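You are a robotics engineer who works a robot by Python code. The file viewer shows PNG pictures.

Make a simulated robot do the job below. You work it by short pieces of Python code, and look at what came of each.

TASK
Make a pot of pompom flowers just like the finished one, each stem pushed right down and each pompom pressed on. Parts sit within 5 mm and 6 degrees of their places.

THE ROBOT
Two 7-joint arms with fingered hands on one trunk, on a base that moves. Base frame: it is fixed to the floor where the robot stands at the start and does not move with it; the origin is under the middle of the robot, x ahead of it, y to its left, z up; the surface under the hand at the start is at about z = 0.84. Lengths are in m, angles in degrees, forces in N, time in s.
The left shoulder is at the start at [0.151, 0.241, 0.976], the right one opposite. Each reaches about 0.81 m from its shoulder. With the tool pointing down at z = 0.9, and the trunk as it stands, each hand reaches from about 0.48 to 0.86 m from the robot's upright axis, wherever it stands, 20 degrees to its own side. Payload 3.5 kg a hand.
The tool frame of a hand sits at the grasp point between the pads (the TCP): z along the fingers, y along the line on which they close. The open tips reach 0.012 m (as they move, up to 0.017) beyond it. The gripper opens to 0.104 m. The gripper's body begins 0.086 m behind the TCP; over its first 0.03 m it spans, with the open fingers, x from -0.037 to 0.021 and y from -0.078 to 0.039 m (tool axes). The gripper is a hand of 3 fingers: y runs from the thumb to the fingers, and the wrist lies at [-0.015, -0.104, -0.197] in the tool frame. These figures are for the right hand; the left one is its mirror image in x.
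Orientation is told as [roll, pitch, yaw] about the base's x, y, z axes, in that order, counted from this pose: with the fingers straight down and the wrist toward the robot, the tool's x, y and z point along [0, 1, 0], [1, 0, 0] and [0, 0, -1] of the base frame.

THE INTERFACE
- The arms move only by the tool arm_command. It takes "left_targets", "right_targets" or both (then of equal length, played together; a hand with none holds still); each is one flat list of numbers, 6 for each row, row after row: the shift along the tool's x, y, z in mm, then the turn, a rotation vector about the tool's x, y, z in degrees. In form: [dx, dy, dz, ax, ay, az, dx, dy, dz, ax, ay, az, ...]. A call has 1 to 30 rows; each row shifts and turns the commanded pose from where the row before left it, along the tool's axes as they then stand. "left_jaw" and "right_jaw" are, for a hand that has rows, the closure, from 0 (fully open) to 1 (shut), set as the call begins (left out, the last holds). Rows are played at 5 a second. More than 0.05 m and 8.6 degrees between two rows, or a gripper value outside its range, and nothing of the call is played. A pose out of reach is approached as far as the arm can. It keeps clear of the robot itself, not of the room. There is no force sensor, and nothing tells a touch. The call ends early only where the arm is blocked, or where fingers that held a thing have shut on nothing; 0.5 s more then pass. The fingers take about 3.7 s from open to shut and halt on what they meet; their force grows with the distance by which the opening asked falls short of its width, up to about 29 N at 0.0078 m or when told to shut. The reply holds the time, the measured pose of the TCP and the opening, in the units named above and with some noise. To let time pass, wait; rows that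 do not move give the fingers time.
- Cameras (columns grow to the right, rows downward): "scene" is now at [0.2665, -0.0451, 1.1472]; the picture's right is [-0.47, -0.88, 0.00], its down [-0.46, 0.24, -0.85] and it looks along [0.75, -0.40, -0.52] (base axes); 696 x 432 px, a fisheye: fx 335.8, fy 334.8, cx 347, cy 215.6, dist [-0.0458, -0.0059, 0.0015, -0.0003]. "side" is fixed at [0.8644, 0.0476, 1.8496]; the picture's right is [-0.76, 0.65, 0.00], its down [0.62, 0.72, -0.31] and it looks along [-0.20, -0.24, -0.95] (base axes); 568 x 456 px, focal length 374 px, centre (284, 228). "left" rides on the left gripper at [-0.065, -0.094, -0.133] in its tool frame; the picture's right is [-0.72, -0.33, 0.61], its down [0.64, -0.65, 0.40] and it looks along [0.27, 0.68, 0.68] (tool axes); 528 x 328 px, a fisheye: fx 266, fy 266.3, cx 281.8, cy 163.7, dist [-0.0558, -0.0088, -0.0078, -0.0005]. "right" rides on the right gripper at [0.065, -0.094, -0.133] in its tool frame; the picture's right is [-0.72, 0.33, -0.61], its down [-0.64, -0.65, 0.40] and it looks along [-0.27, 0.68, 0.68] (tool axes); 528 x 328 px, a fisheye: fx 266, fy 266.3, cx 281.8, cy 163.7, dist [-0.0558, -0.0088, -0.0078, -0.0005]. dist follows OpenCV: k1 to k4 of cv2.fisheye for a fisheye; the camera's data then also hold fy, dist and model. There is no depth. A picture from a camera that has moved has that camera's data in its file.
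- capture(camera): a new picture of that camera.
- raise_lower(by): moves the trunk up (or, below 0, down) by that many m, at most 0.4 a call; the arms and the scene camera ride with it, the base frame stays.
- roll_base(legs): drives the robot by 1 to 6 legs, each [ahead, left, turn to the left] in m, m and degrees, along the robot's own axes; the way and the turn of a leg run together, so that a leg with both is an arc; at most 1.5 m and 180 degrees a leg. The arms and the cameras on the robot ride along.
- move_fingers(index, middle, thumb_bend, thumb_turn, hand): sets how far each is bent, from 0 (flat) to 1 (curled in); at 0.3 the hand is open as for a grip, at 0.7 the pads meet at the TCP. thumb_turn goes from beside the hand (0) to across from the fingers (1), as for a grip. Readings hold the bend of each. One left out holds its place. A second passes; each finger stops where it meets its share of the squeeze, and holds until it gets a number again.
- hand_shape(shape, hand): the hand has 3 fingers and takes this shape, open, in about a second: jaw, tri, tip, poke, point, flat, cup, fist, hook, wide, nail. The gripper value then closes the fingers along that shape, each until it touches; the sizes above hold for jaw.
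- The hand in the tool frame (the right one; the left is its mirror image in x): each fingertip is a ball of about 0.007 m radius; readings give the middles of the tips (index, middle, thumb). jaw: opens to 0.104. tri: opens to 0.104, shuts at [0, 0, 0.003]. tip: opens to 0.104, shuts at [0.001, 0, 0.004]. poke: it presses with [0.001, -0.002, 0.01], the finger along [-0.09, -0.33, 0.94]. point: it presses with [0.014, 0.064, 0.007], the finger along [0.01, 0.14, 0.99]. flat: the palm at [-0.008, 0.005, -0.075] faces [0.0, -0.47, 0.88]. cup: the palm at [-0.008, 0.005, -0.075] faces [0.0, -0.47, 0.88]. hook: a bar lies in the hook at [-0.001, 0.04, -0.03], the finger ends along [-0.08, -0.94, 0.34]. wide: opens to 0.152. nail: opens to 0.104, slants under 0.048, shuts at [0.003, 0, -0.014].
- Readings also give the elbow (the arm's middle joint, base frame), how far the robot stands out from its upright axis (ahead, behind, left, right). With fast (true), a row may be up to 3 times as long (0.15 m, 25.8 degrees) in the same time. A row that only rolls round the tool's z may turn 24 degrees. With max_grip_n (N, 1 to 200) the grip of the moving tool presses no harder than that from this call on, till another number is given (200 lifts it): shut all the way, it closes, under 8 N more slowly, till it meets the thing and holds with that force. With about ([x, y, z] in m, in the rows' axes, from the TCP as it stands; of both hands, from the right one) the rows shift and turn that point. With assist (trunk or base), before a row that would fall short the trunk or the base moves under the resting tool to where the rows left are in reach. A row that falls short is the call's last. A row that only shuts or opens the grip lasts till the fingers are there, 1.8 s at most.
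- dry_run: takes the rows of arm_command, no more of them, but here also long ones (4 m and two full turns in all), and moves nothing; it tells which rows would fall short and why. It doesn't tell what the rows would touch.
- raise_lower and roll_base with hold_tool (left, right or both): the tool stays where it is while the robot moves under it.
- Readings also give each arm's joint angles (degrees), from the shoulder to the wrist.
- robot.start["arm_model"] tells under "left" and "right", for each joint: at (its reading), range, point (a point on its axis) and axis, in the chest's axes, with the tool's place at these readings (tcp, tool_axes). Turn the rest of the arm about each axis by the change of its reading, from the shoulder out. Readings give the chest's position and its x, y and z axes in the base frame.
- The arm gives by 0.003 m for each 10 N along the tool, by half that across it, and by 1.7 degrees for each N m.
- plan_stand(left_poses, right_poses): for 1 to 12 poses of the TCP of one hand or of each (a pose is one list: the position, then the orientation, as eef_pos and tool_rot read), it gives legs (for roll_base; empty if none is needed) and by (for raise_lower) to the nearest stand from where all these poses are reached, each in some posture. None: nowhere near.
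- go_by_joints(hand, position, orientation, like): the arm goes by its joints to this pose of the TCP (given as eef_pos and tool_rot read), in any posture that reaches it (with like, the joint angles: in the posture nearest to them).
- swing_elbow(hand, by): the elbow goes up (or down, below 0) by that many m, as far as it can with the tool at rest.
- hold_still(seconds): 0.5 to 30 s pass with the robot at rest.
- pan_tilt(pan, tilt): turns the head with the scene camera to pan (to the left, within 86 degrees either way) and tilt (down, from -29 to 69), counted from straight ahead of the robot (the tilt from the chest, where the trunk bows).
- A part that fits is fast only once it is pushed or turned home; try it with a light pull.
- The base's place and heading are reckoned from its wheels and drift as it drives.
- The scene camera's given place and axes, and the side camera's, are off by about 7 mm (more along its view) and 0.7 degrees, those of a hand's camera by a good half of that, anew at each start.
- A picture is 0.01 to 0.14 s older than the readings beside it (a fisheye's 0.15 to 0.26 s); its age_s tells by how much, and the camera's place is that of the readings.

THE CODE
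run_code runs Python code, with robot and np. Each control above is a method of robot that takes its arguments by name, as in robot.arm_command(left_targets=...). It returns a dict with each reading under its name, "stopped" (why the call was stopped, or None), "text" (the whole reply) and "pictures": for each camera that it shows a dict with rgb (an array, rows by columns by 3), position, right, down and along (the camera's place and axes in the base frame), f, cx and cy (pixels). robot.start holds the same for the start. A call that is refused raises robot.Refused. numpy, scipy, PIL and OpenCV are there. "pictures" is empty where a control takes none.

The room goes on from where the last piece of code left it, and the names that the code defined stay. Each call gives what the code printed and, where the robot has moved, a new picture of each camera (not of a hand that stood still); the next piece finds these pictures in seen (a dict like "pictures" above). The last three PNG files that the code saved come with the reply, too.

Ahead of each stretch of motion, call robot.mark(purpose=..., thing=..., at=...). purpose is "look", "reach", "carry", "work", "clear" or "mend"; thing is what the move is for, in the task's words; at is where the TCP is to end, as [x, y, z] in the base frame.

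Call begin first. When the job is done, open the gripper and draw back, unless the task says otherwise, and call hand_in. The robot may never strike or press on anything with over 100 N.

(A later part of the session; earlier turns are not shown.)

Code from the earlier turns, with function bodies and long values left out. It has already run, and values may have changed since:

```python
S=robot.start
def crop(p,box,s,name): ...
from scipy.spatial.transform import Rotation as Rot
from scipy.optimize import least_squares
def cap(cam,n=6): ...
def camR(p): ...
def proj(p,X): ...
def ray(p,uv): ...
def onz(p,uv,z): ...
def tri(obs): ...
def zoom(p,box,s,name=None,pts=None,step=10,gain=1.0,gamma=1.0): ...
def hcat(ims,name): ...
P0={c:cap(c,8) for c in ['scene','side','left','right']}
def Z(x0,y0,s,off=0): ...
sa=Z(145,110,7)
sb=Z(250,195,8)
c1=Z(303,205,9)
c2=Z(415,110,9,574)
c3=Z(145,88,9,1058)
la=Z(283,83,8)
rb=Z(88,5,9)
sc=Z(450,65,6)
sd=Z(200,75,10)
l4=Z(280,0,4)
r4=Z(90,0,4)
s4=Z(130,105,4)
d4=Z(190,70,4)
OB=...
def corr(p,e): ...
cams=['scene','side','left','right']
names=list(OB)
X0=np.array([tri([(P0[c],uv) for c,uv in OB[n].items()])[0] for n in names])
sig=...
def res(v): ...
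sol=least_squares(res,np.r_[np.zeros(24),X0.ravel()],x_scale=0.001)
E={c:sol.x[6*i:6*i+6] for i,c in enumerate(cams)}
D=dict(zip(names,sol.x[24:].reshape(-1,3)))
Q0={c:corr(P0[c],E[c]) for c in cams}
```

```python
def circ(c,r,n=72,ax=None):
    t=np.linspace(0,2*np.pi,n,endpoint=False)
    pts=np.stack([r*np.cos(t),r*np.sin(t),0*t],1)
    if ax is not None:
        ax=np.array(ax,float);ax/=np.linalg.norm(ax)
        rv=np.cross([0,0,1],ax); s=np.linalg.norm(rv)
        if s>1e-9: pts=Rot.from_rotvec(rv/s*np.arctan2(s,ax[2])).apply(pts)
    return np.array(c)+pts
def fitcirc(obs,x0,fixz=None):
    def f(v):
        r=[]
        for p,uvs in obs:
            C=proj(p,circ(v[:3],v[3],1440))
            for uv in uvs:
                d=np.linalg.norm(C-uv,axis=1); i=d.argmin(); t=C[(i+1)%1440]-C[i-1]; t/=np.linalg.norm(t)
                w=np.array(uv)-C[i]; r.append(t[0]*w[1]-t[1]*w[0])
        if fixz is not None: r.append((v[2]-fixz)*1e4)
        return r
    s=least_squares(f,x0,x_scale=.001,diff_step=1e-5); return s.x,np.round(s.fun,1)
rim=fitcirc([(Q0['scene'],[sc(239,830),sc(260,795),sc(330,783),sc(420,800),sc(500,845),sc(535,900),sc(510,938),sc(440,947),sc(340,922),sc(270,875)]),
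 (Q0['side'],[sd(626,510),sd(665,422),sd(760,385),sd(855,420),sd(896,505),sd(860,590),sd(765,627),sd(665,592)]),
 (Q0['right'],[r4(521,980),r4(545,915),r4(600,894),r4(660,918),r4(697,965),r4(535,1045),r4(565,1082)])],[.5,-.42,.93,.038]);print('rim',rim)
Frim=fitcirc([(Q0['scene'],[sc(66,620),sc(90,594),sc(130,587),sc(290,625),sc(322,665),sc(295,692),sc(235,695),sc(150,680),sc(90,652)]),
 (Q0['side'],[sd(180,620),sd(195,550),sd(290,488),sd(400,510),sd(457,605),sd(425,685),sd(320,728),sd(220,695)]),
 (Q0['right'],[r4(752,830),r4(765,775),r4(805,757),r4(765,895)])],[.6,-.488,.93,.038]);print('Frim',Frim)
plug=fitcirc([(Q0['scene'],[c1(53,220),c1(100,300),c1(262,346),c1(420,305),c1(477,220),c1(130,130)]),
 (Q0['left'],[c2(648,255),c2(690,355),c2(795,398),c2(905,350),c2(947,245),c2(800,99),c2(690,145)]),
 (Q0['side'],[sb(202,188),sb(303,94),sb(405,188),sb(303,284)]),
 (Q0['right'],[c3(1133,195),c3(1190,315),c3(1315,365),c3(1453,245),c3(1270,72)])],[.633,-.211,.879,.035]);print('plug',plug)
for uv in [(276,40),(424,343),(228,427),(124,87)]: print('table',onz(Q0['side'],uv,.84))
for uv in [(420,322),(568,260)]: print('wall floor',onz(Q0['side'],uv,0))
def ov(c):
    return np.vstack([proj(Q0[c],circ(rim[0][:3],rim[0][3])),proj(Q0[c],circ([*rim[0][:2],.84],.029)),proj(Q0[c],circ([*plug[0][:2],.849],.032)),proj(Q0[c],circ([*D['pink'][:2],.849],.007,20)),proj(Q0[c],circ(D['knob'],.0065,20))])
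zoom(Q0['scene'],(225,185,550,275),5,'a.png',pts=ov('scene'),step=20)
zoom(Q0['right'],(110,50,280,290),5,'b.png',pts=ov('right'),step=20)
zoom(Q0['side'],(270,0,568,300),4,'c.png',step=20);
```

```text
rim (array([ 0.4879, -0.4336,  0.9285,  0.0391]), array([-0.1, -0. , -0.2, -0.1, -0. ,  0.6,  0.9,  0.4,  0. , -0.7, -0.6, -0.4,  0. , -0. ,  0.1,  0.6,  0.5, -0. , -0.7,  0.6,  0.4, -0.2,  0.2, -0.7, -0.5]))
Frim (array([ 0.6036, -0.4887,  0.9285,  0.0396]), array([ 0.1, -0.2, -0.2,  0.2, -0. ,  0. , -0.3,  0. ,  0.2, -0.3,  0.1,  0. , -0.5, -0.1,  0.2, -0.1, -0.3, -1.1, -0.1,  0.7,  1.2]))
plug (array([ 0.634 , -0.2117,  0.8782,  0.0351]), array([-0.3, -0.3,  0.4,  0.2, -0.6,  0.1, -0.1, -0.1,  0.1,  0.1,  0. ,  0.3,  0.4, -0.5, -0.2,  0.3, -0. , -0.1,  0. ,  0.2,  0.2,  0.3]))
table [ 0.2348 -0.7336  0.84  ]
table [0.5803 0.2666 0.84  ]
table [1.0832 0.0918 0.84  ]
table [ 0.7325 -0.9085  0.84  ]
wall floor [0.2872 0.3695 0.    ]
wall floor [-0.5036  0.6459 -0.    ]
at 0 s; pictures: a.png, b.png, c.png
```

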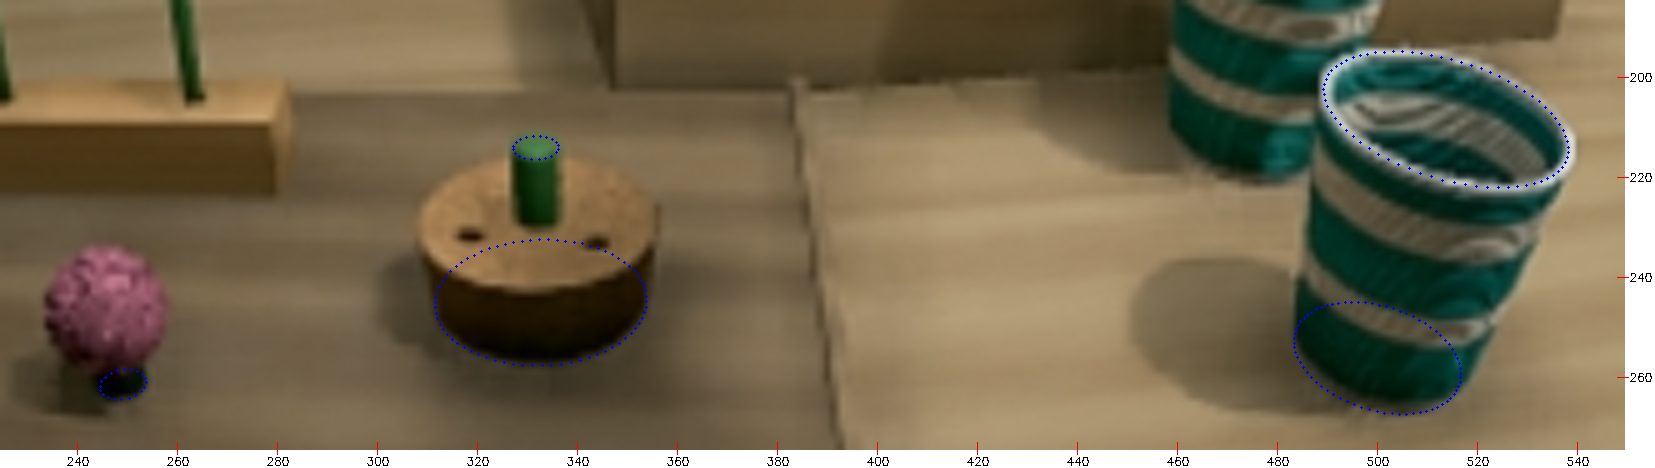

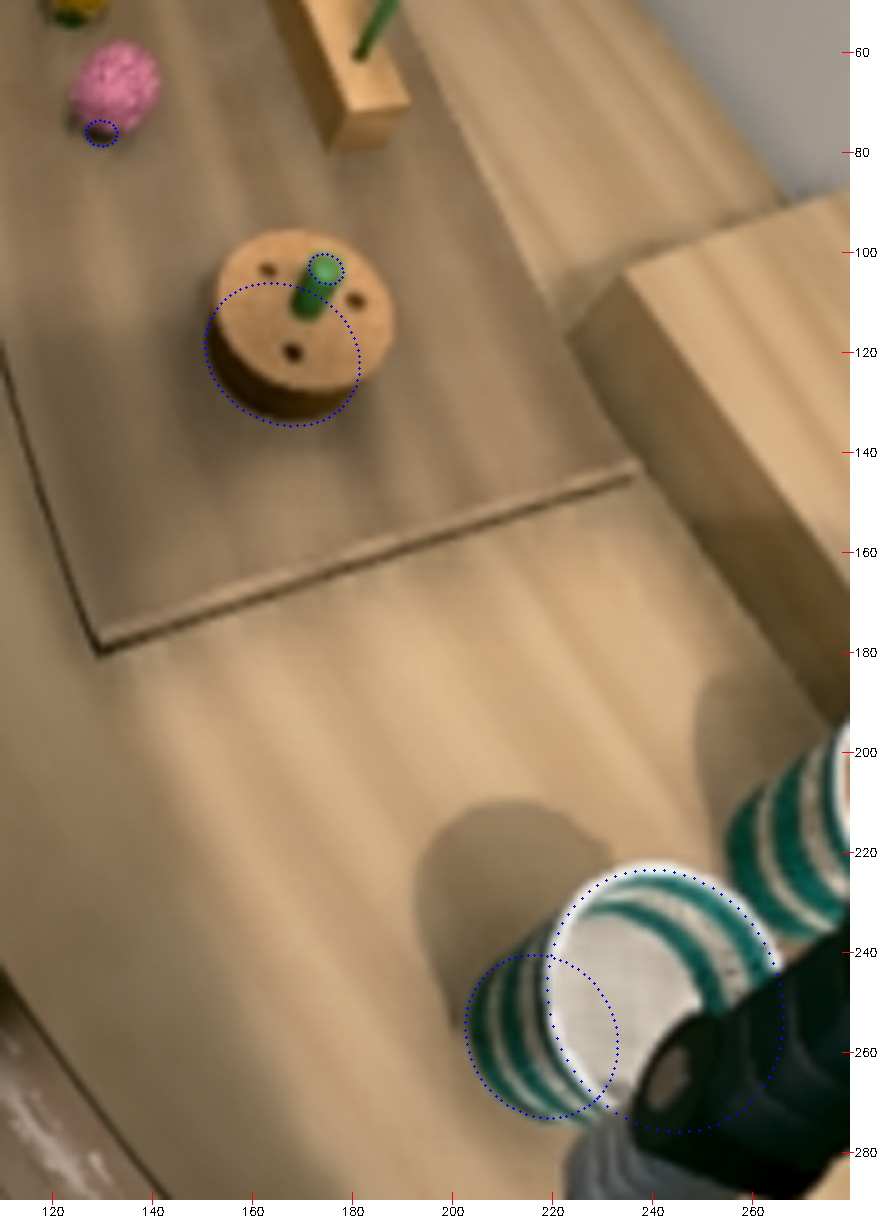

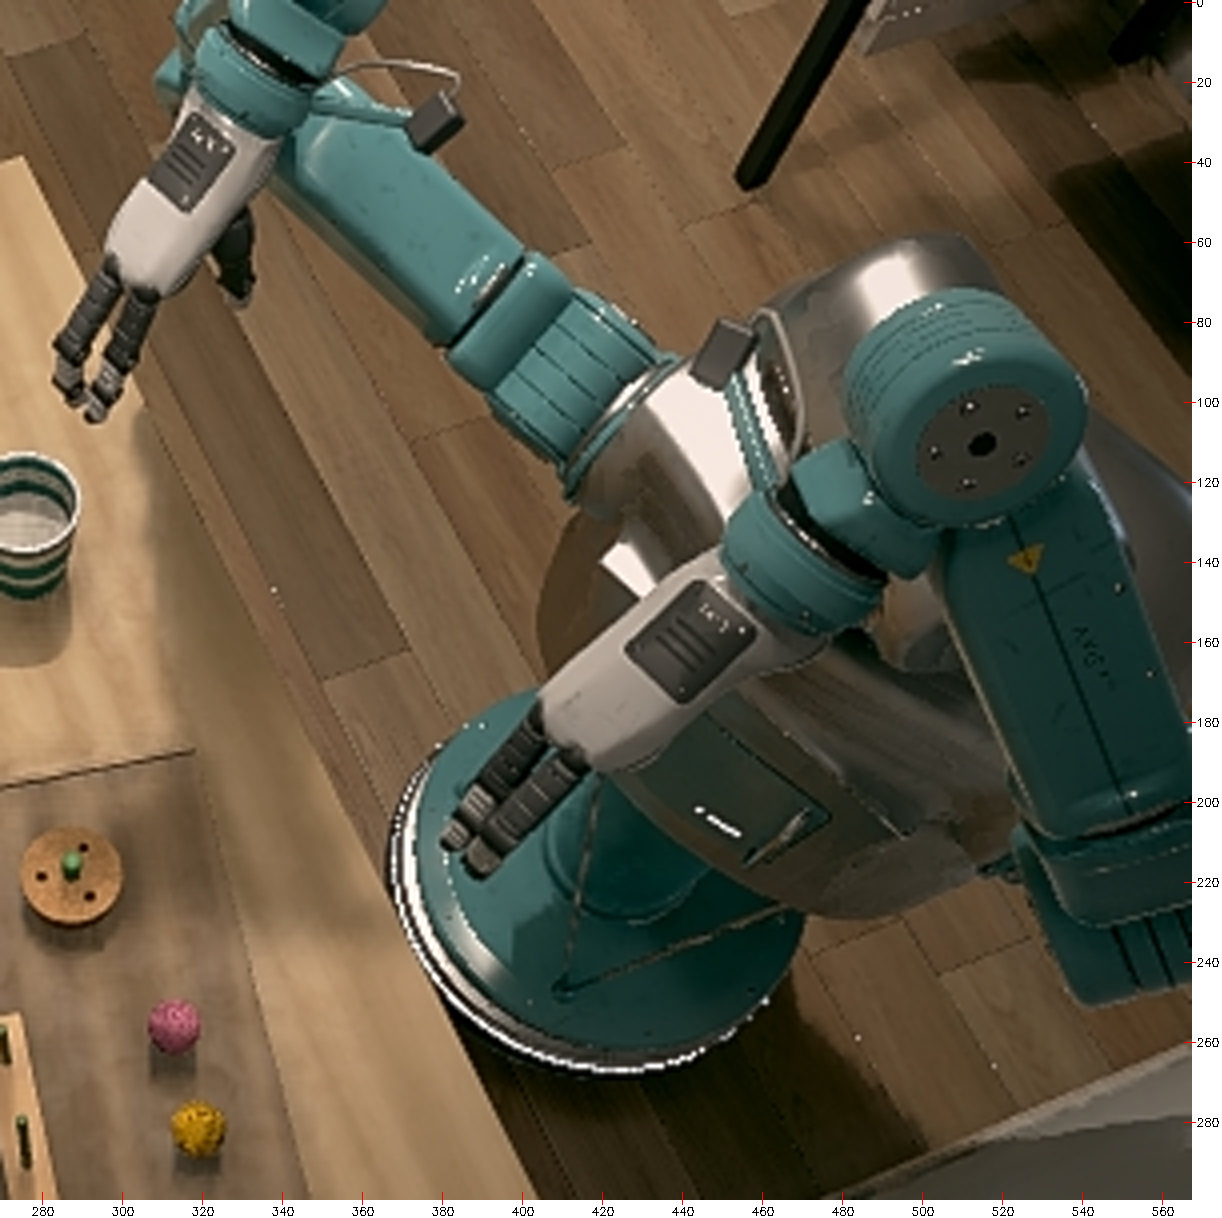

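```python
AM=S['arm_model']
R0=np.array([[0,1,0],[1,0,0],[0,0,-1.]]).T
def rpy2R(rpy): return Rot.from_euler('xyz',rpy,degrees=True).as_matrix()@R0
def R2rpy(R): return Rot.from_matrix(R@R0.T).as_euler('xyz',degrees=True)
def fk(h,q):
    m=AM[h]; R=np.eye(3); t=np.zeros(3); pts=[]
    for i in range(7):
        a=np.array(m['axis'][i]);p=np.array(m['point'][i]); pts.append(R@p+t)
        Ri=Rot.from_rotvec(a/np.linalg.norm(a)*np.radians(q[i]-m['at'][i])).as_matrix()
        t=t+R@(p-Ri@p); R=R@Ri
    return R@np.array(m['tcp'])+t, R@np.array(m['tool_axes']).T, np.array(pts)
CH0=(np.array(S['chest position']),np.array(S['chest axes']).T)
def chest(x,y,hd,dz=0,bow=None):
    Rz=Rot.from_euler('z',hd,degrees=True).as_matrix()
    p,R=CH0
    if bow is not None:
        R=Rot.from_euler('y',bow,degrees=True).as_matrix(); p=np.array([0.1325*np.sin(np.radians(bow))/0.369,0,p[2]])
    return Rz@p+[x,y,dz],Rz@R
def ik(h,ch,pos,R,q0=None):
    lo,hi=np.array(AM[h]['range']).T
    q0=np.clip(np.array(AM[h]['at'] if q0 is None else q0,float),lo+1,hi-1)
    pc=ch[1].T@(np.array(pos)-ch[0]); Rc=ch[1].T@R
    def f(q):
        p,Rr,_=fk(h,q)
        return np.r_[(p-pc)*1000,np.degrees(Rot.from_matrix(Rc.T@Rr).as_rotvec())*3,0.3*((q-(lo+hi)/2)/((hi-lo)/2))**3]
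    s=least_squares(f,q0,bounds=(lo,hi),max_nfev=60)
    pts=fk(h,s.x)[2]@ch[1].T+ch[0]
    return np.round(s.x),round(np.linalg.norm(s.fun[:6]),1),np.round(pts[3],2)
POT=np.array([.488,-.4336])
def yawR(y): return rpy2R([0,0,y])
for h,st,poses in [('left',(0.12,-0.14,-35,0),[([.819,-.017,1.03],-25),([.785,-.078,1.07],-25),([.652,-.085,.876],-25),([.7186,.0377,.876],-25),([*POT,.94],-75),([*POT,1.12],-75)]),
   ('right',(0,0,0,0),[([.633,-.211,.89],20),([*POT,.935],25),([*POT,1.0],25),([.633,-.211,.89],0),([*POT,.935],5),([*POT,1.0],5),([*POT,1.12],25),([*POT,1.12],0),([*POT,1.12],-30),([.819,-.017,1.03],20),([.785,-.078,1.07],15),([.7186,.0377,.876],25)])]:
    for p,y in poses: print(h,p,y,ik(h,chest(*st),p,yawR(y),[120,50,-60,70,80,-80,30]))
print(robot.plan_stand(right_poses=[[.819,-.017,1.03,0,0,20],[.785,-.078,1.07,0,0,20],[*POT,1.12,0,0,20],[*POT,.935,0,0,20],[.652,-.085,.876,0,0,20]])['text'])
print(robot.plan_stand(left_poses=[[.819,-.017,1.03,0,0,-25],[.785,-.078,1.07,0,0,-25],[*POT,1.12,0,0,-70],[*POT,.935,0,0,-70],[.652,-.085,.876,0,0,-25]])['text'])
```

```text
left [0.819, -0.017, 1.03] -25 (array([ 130.,   80.,  -58.,   95.,   82., -105.,   20.]), np.float64(0.0), array([0.61, 0.17, 1.01]))
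left [0.785, -0.078, 1.07] -25 (array([ 143.,   71.,  -68.,   97.,   85., -110.,   32.]), np.float64(0.0), array([0.62, 0.14, 1.05]))
left [0.652, -0.085, 0.876] -25 (array([ 60., 121., -22., 144.,  95., -60.,  54.]), np.float64(17.9), array([0.48, 0.23, 1.11]))
left [0.7186, 0.0377, 0.876] -25 (array([110., 121., -67., 131.,  91., -71.,  22.]), np.float64(0.0), array([0.43, 0.27, 0.99]))
left [np.float64(0.488), np.float64(-0.4336), 0.94] -75 (array([131.,  21., -77., 117.,  84., -80.,  61.]), np.float64(0.0), array([ 0.65, -0.12,  1.08]))
left [np.float64(0.488), np.float64(-0.4336), 1.12] -75 (array([148.,  13., -66.,  86., 101., -94.,  43.]), np.float64(0.0), array([ 0.6 , -0.13,  1.17]))
right [0.633, -0.211, 0.89] 20 (array([115.,  51., -74., 103.,  77., -77.,  33.]), np.float64(0.0), array([ 0.36, -0.46,  1.  ]))
right [np.float64(0.488), np.float64(-0.4336), 0.935] 25 (array([ 84.,  94., -33., 108., 106., -80.,  -6.]), np.float64(0.0), array([ 0.16, -0.54,  1.  ]))
right [np.float64(0.488), np.float64(-0.4336), 1.0] 25 (array([118.,  83., -51., 100., 103., -97.,  -3.]), np.float64(0.0), array([ 0.21, -0.54,  1.  ]))
right [0.633, -0.211, 0.89] 0 (array([121.,  48., -81., 106.,  69., -84.,  58.]), np.float64(0.0), array([ 0.37, -0.45,  1.02]))
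right [np.float64(0.488), np.float64(-0.4336), 0.935] 5 (array([ 87.,  95., -35., 116.,  94., -81.,  19.]), np.float64(0.0), array([ 0.15, -0.54,  1.  ]))
right [np.float64(0.488), np.float64(-0.4336), 1.0] 5 (array([119.,  84., -51., 108.,  93., -99.,  19.]), np.float64(0.0), array([ 0.2 , -0.54,  1.  ]))
right [np.float64(0.488), np.float64(-0.4336), 1.12] 25 (array([ 149.,   66.,  -66.,   77.,  101., -113.,   -4.]), np.float64(0.0), array([ 0.26, -0.5 ,  1.08]))
right [np.float64(0.488), np.float64(-0.4336), 1.12] 0 (array([ 151.,   67.,  -68.,   86.,   89., -114.,   20.]), np.float64(0.0), array([ 0.25, -0.51,  1.08]))
right [np.float64(0.488), np.float64(-0.4336), 1.12] -30 (array([ 170.,   65.,  -95.,   92.,   85., -115.,   48.]), np.float64(1.6), array([ 0.23, -0.5 ,  1.11]))
right [0.819, -0.017, 1.03] 20 (array([134., -10., -88.,  11.,  93., -64.,   4.]), np.float64(41.7), array([ 0.42, -0.16,  1.09]))
right [0.785, -0.078, 1.07] 15 (array([138.,  -6., -70.,  11.,  75., -76.,   4.]), np.float64(24.0), array([ 0.41, -0.18,  1.12]))
right [0.7186, 0.0377, 0.876] 25 (array([117.,   3., -79.,  58.,  70., -71.,  31.]), np.float64(0.0), array([ 0.45, -0.23,  1.01]))
legs: [[0.225, 0.0, 0.0]]
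by: 0.1
legs: [[0.15, -0.15, 0.0], [0.0, 0.0, -15.0]]
by: 0.1
at 0 s; pictures: scene, side
```

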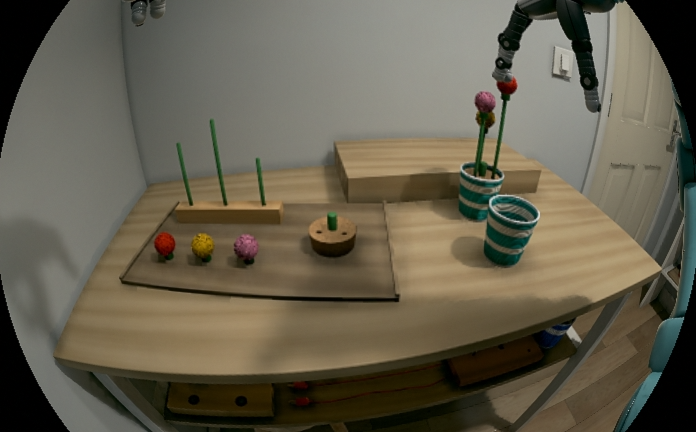

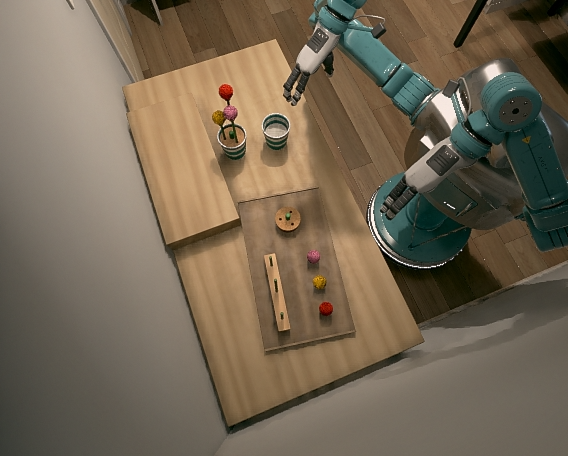

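```python
CAMT={'right':np.array([.065,-.094,-.133]),'left':np.array([-.065,-.094,-.133])}
def obspose(az,dist,zc,pitch=-48,off=14):
    c=np.array([POT[0]+dist*np.cos(np.radians(az)),POT[1]+dist*np.sin(np.radians(az)),zc])
    R=rpy2R([0,pitch,az-180-off])
    return c-R@CAMT['right'],R
MOUNT={}
for h in ['left','right']:
    Rt=rpy2R(S[h+'_tool_rot']); MOUNT[h]=(Rt.T@(P0[h]['position']-S[h+'_eef_pos']),Rt.T@camR(P0[h])); print(MOUNT[h])
def handcam(h,pos,R):
    q=dict(P0[h]); q['position']=pos+R@MOUNT[h][0]; q['right'],q['down'],q['along']=(R@MOUNT[h][1]).T; return q
op,oR=obspose(222,.23,1.04)
print(op,R2rpy(oR),proj(handcam('right',op,oR),[[*POT,z] for z in (.84,.922,1.0,1.08,1.12)]), oR.T@(np.r_[POT,1.0]-op))
for st in [(0.03,-0.08,-28,0),(0.03,-0.12,-25,0),(0.0,-0.10,-30,0),(0.06,-0.12,-22,0)]:
    print(st)
    for p,y in [([.819,-.017,1.03],-20),([.785,-.078,1.10],-20),([.652,-.085,.876],-30),([.7186,.0377,.876],-30),([.633,-.211,.89],-55),([*POT,.935],-50),([*POT,1.12],-50),([*POT,1.12],-65)]:
        print('  ',np.array(p),y,*ik('left',chest(*st),p,yawR(y),[120,50,-60,70,80,-80,30]))
    print('  R',*ik('right',chest(*st),op,oR,[100,60,-60,80,80,-40,30]))
```

```text
(array([-0.0647, -0.0939, -0.1335]), array([[-0.7193,  0.6401,  0.2698],
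       [-0.3252, -0.6535,  0.6835],
       [ 0.6139,  0.4039,  0.6783]]))
(array([ 0.0648, -0.0954, -0.1309]), array([[-0.7188, -0.6414, -0.2684],
       [ 0.3274, -0.6528,  0.6831],
       [-0.6133,  0.4031,  0.6792]]))
[ 0.4904 -0.569   1.0209] [ -0. -48.  28.] [[ 70.1968 242.7037]
 [ 97.5899 186.5703]
 [142.8817 118.6702]
 [205.318   47.9227]
 [237.7409  17.9758]] [0.1206 0.0256 0.0596]
(0.03, -0.08, -28, 0)
   [ 0.819 -0.017  1.03 ] -20 [134.  52. -74.  67.  75. -92.  20.] 0.0 [0.55 0.17 1.06]
   [ 0.785 -0.078  1.1  ] -20 [143.  40. -76.  59.  77. -98.  24.] 0.0 [0.54 0.12 1.11]
   [ 0.652 -0.085  0.876] -30 [115.  70. -73. 125.  73. -83.  53.] 0.0 [0.52 0.24 0.99]
   [0.7186 0.0377 0.876 ] -30 [ 95.  85. -54. 112.  81. -75.  24.] 0.0 [0.46 0.3  0.98]
   [ 0.633 -0.211  0.89 ] -55 [117.  50. -75. 112.  79. -76.  36.] 0.0 [0.57 0.15 1.  ]
   [ 0.488  -0.4336  0.935 ] -50 [132.   3. -84.  87.  77. -81.  64.] 0.0 [ 0.52 -0.08  1.08]
   [ 0.488  -0.4336  1.12  ] -50 [151.  -9. -74.  49.  90. -93.  40.] 0.0 [ 0.44 -0.11  1.17]
   [ 0.488  -0.4336  1.12  ] -65 [148.  -7. -71.  49.  93. -90.  26.] 0.0 [ 0.45 -0.1   1.16]
  R [ 78.  52. -19.  99. 108. -55. -26.] 0.0 [ 0.1  -0.65  0.89]
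(0.03, -0.12, -25, 0)
   [ 0.819 -0.017  1.03 ] -20 [133.  52. -73.  64.  76. -91.  15.] 0.0 [0.53 0.15 1.06]
   [ 0.785 -0.078  1.1  ] -20 [141.  40. -71.  58.  74. -99.  20.] 0.0 [0.53 0.1  1.11]
   [ 0.652 -0.085  0.876] -30 [113.  72. -71. 125.  75. -82.  48.] 0.0 [0.49 0.24 0.99]
   [0.7186 0.0377 0.876 ] -30 [ 95.  85. -53. 109.  83. -74.  19.] 0.0 [0.44 0.28 0.98]
   [ 0.633 -0.211  0.89 ] -55 [116.  52. -74. 113.  81. -76.  33.] 0.0 [0.55 0.15 1.  ]
   [ 0.488  -0.4336  0.935 ] -50 [132.   6. -83.  93.  78. -81.  66.] 0.0 [ 0.53 -0.08  1.09]
   [ 0.488  -0.4336  1.12  ] -50 [150.  -4. -73.  58.  92. -93.  43.] 0.0 [ 0.45 -0.11  1.17]
   [ 0.488  -0.4336  1.12  ] -65 [147.  -2. -70.  58.  95. -90.  28.] 0.0 [ 0.47 -0.1   1.16]
  R [ 73.  57. -16. 109. 104. -51. -18.] 0.0 [ 0.1  -0.69  0.89]
(0.0, -0.1, -30, 0)
   [ 0.819 -0.017  1.03 ] -20 [133.  53. -71.  57.  73. -91.  11.] 0.0 [0.52 0.13 1.06]
   [ 0.785 -0.078  1.1  ] -20 [ 137.   40.  -61.   51.   63. -102.   14.] 0.0 [0.53 0.08 1.1 ]
   [ 0.652 -0.085  0.876] -30 [110.  76. -68. 121.  74. -81.  45.] 0.0 [0.48 0.23 0.98]
   [0.7186 0.0377 0.876 ] -30 [ 88.  88. -47. 104.  84. -73.  17.] 0.0 [0.43 0.27 0.98]
   [ 0.633 -0.211  0.89 ] -55 [115.  56. -72. 109.  81. -76.  29.] 0.0 [0.53 0.14 1.  ]
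   [ 0.488  -0.4336  0.935 ] -50 [131.  11. -83.  91.  76. -82.  62.] 0.0 [ 0.51 -0.08  1.08]
   [ 0.488  -0.4336  1.12  ] -50 [149.  -0. -75.  56.  89. -94.  40.] 0.0 [ 0.44 -0.11  1.16]
   [ 0.488  -0.4336  1.12  ] -65 [146.   2. -71.  55.  93. -91.  25.] 0.0 [ 0.45 -0.11  1.15]
  R [ 87.  48. -33.  95. 107. -49. -26.] 0.0 [ 0.08 -0.67  0.91]
(0.06, -0.12, -22, 0)
   [ 0.819 -0.017  1.03 ] -20 [134.  51. -74.  72.  79. -91.  21.] 0.0 [0.55 0.18 1.06]
   [ 0.785 -0.078  1.1  ] -20 [143.  40. -76.  65.  81. -98.  26.] 0.0 [0.55 0.13 1.11]
   [ 0.652 -0.085  0.876] -30 [116.  68. -74. 129.  75. -83.  53.] 0.0 [0.52 0.24 1.  ]
   [0.7186 0.0377 0.876 ] -30 [ 99.  83. -57. 114.  82. -75.  24.] 0.0 [0.46 0.3  0.98]
   [ 0.633 -0.211  0.89 ] -55 [118.  47. -75. 116.  80. -76.  38.] 0.0 [0.57 0.15 1.01]
   [ 0.488  -0.4336  0.935 ] -50 [134.  -1. -83.  92.  79. -81.  68.] 0.0 [ 0.54 -0.09  1.09]
   [ 0.488  -0.4336  1.12  ] -50 [153.  -9. -72.  57.  93. -93.  45.] 0.0 [ 0.46 -0.1   1.18]
   [ 0.488  -0.4336  1.12  ] -65 [149.  -7. -69.  57.  96. -89.  31.] 0.0 [ 0.48 -0.1   1.17]
  R [ 57.  71.  -4. 115. 116. -45. -21.] 0.0 [ 0.08 -0.69  0.91]
at 0 s; pictures: none, as the robot has not moved
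```

```python
print(onz(Q0['side'],(456,46),0),onz(Q0['side'],(552,14),0),onz(Q0['side'],(300,0),0),onz(Q0['side'],(400,0),0),onz(Q0['side'],(350,0),.9))
nW=np.array([.326,.945])
for st in [(0.01,-0.20,-20,0),(-0.01,-0.19,-20,0)]:
    print(st)
    for p,y in [([.819,-.017,1.03],-20),([.785,-.078,1.10],-20),([.652,-.085,.876],-30),([.7186,.0377,.876],-30),([.633,-.211,.89],-55),([*POT,.935],-50),([*POT,1.12],-50),([*POT,1.12],-65)]:
        r=ik('left',chest(*st),p,yawR(y),[120,50,-60,70,80,-80,30])
        print('  ',np.array(p),y,*r,round(r[2][:2]@nW,2))
    for az in (222,235,245):
        op,oR=obspose(az,.23,1.04)
        print('  R',op,*ik('right',chest(*st),op,oR,[100,60,-60,80,80,-40,30]))
for i in range(3):
    print([robot.capture(camera=c)['pictures'][c]['position'] for c in ['left','right','scene']])
```

```text
[-1.1025 -0.624  -0.    ] [-1.7606 -0.3953  0.    ] [-0.6195 -1.5344  0.    ] [-1.1114 -1.1103  0.    ] [-0.0233 -0.6545  0.9   ]
(0.01, -0.2, -20, 0)
   [ 0.819 -0.017  1.03 ] -20 [133.  45. -69.  47.  76. -89.   0.] 0.0 [0.5  0.09 1.07] 0.25
   [ 0.785 -0.078  1.1  ] -20 [ 135.   34.  -53.   44.   61. -102.    4.] 0.0 [0.51 0.03 1.1 ] 0.19
   [ 0.652 -0.085  0.876] -30 [108.  75. -66. 118.  78. -77.  34.] 0.0 [0.43 0.21 0.98] 0.34
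   [0.7186 0.0377 0.876 ] -30 [ 98.  81. -57.  96.  87. -74.   4.] 0.0 [0.4  0.23 0.98] 0.35
   [ 0.633 -0.211  0.89 ] -55 [113.  56. -70. 110.  86. -74.  21.] 0.0 [0.49 0.13 0.99] 0.28
   [ 0.488  -0.4336  0.935 ] -50 [131.  14. -81. 103.  79. -81.  63.] 0.0 [ 0.51 -0.08  1.08] 0.09
   [ 0.488  -0.4336  1.12  ] -50 [149.   5. -71.  71.  95. -93.  43.] 0.0 [ 0.45 -0.11  1.17] 0.04
   [ 0.488  -0.4336  1.12  ] -65 [146.   6. -68.  69.  98. -91.  28.] 0.0 [ 0.47 -0.1   1.15] 0.06
  R [ 0.4904 -0.569   1.0209] [ 73.  64. -21. 123.  91. -41.   2.] 0.0 [ 0.1  -0.77  0.91]
  R [ 0.5208 -0.565   1.0209] [ 78.  50. -21. 106. 107. -54. -21.] 0.0 [ 0.16 -0.75  0.89]
  R [ 0.5431 -0.5573  1.0209] [ 85.  44. -26.  92. 117. -62. -35.] 0.0 [ 0.2  -0.74  0.9 ]
(-0.01, -0.19, -20, 0)
   [ 0.819 -0.017  1.03 ] -20 [133.  38. -66.  34.  71. -88.  -6.] 0.0 [0.49 0.06 1.08] 0.22
   [ 0.785 -0.078  1.1  ] -20 [136.  26. -44.  30.  49. -99.  -4.] 0.0 [0.48 0.01 1.11] 0.17
   [ 0.652 -0.085  0.876] -30 [109.  71. -68. 113.  77. -77.  32.] 0.0 [0.43 0.2  0.98] 0.33
   [0.7186 0.0377 0.876 ] -30 [102.  77. -60.  91.  86. -74.   3.] 0.0 [0.4  0.22 0.98] 0.34
   [ 0.633 -0.211  0.89 ] -55 [113.  53. -71. 105.  85. -74.  18.] 0.0 [0.48 0.13 0.99] 0.28
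   [ 0.488  -0.4336  0.935 ] -50 [130.  12. -81.  98.  78. -80.  59.] 0.0 [ 0.49 -0.08  1.08] 0.08
   [ 0.488  -0.4336  1.12  ] -50 [148.   2. -71.  65.  92. -93.  39.] 0.0 [ 0.43 -0.11  1.16] 0.04
   [ 0.488  -0.4336  1.12  ] -65 [145.   4. -68.  63.  97. -90.  23.] 0.0 [ 0.44 -0.11  1.15] 0.04
  R [ 0.4904 -0.569   1.0209] [ 78.  63. -27. 118.  93. -40.  -2.] 0.0 [ 0.09 -0.76  0.92]
  R [ 0.5208 -0.565   1.0209] [ 80.  48. -23. 100. 107. -55. -25.] 0.0 [ 0.16 -0.74  0.89]
  R [ 0.5431 -0.5573  1.0209] [ 87.  40. -27.  85. 116. -64. -39.] 0.0 [ 0.2  -0.72  0.9 ]
[array([ 0.406 , -0.0839,  1.33  ]), array([ 0.3405, -0.2975,  1.2527]), array([ 0.2665, -0.0451,  1.1472])]
[array([ 0.406 , -0.0839,  1.33  ]), array([ 0.3405, -0.2975,  1.2527]), array([ 0.2665, -0.0451,  1.1472])]
[array([ 0.406 , -0.0839,  1.33  ]), array([ 0.3405, -0.2975,  1.2527]), array([ 0.2665, -0.0451,  1.1472])]
at 0 s; pictures: none, as the robot has not moved
```

```python
def show(r):
    print(r['stopped']); print(r['text'])
robot.mark(purpose='reach',thing='cork plug of the pot',at=[0.488,-0.399,1.196])
r=robot.roll_base(legs=[[0.06,-0.202,-20]]); show(r)
robot.mark(purpose='look',thing='pot and parts',at=list(r['left_eef_pos']))
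r=robot.pan_tilt(pan=5,tilt=29); show(r)
last=r
```

```text
None
clock: 2.0
left_eef_pos: [0.4873, -0.3957, 1.1947]
left_tool_rot: [0.0, 0.0, -19.8]
left_opening: 0.1035
left_shape: jaw
left_bend: [0.3, 0.3, 0.3, 0.97]
left_fingertips: [[-0.0065, 0.0582, 0.0029], [0.011, 0.059, 0.0039], [-0.0003, -0.0594, 0.0022]]
left_joint angles: [159.9, -3.1, -66.5, 54.5, 86.0, -115.2, 59.1]
left_elbow: [0.4131, -0.1395, 1.2109]
right_eef_pos: [0.3113, -0.6966, 1.1209]
right_tool_rot: [-0.1, 0.0, -19.8]
right_opening: 0.104
right_shape: jaw
right_bend: [0.3, 0.3, 0.3, 0.97]
right_fingertips: [[0.0059, 0.0586, 0.0035], [-0.0098, 0.0595, 0.0041], [0.0004, -0.0592, 0.0014]]
right_joint angles: [162.7, 67.4, -75.9, 101.9, 101.8, -115.2, 37.7]
right_elbow: [0.0705, -0.7658, 1.0914]
trunk travel left (down, up): [-0.077, 0.677]
robot x, y, heading: [0.0263, -0.2062, -19.7]
stands out: [0.576, 0.24, 0.299, 0.576]
chest position: [0.1483, -0.2533, 0.9824]
chest axes: [[0.8743, -0.3153, -0.369], [0.3392, 0.9407, -0.0003], [0.3472, -0.1249, 0.9294]]
head pan, tilt: [-27.8, 31.5]
None
clock: 3.4
left_eef_pos: [0.4871, -0.3965, 1.1959]
left_tool_rot: [0.0, 0.0, -19.8]
left_opening: 0.1035
left_shape: jaw
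left_bend: [0.3, 0.3, 0.3, 0.97]
left_fingertips: [[-0.0065, 0.0582, 0.0029], [0.011, 0.059, 0.0039], [-0.0003, -0.0594, 0.0022]]
left_joint angles: [160.0, -3.1, -66.5, 54.5, 86.0, -115.2, 59.1]
left_elbow: [0.4131, -0.1395, 1.2109]
right_eef_pos: [0.3099, -0.6979, 1.1206]
right_tool_rot: [0.0, 0.0, -19.8]
right_opening: 0.104
right_shape: jaw
right_bend: [0.3, 0.3, 0.3, 0.97]
right_fingertips: [[0.0059, 0.0586, 0.0035], [-0.0098, 0.0595, 0.0041], [0.0004, -0.0592, 0.0014]]
right_joint angles: [162.7, 67.4, -75.9, 101.9, 101.8, -115.2, 37.7]
right_elbow: [0.0705, -0.7658, 1.0914]
trunk travel left (down, up): [-0.077, 0.677]
robot x, y, heading: [0.0263, -0.2066, -19.7]
stands out: [0.576, 0.24, 0.299, 0.576]
chest position: [0.1474, -0.2527, 0.9827]
chest axes: [[0.8743, -0.3154, -0.369], [0.3394, 0.9407, 0.0], [0.3471, -0.1252, 0.9294]]
head pan, tilt: [4.9, 28.9]
at 3 s; pictures: scene, right, left, side
```

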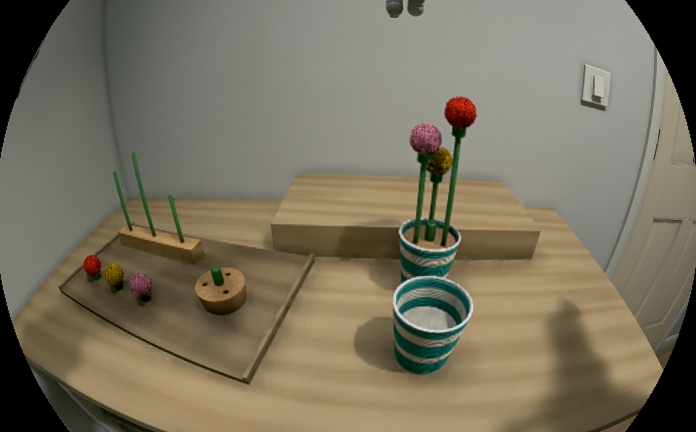

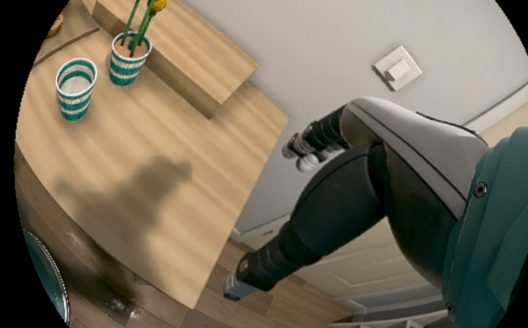

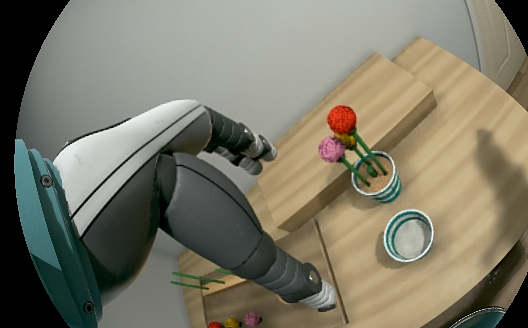

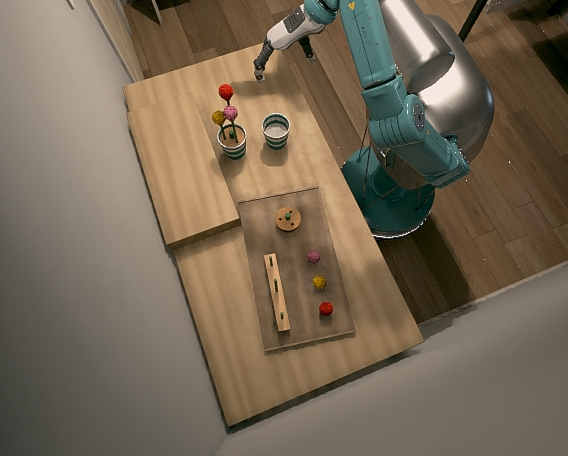

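```python
P1={c:cap(c,8) for c in ['scene','left','right']}
for c in P1: print(c,P1[c]['position'],P1[c]['along'],P1[c]['right'])
for h in ['left','right']:
    Rt=rpy2R(last[h+'_tool_rot']); print(Rt.T@(P1[h]['position']-last[h+'_eef_pos']))
Q1={c:corr(P1[c],E[c]) for c in P1}
allp=np.array(list(D.values()))
zoom(P1['scene'],(380,85,490,380),4,'a.png',pts=proj(Q1['scene'],allp))
zoom(P1['scene'],(70,140,300,320),6,'b.png',pts=proj(Q1['scene'],allp))
zoom(P1['left'],(270,95,445,275),6,'c.png',pts=proj(Q1['left'],allp));
```

```text
scene [ 0.2882 -0.2951  1.1516] [ 0.8457 -0.2257 -0.4836] [-0.2579 -0.9662  0.    ]
left [ 0.3762 -0.4254  1.3283] [ 0.7338  0.022  -0.679 ] [-0.5509 -0.5655 -0.6137]
right [ 0.2447 -0.6045  1.2534] [ 0.552  -0.485  -0.6784] [ 0.0646 -0.7862  0.6146]
[-0.0648 -0.0946 -0.1324]
[ 0.0658 -0.093  -0.1328]
at 3 s; pictures: a.png, b.png, c.png
```

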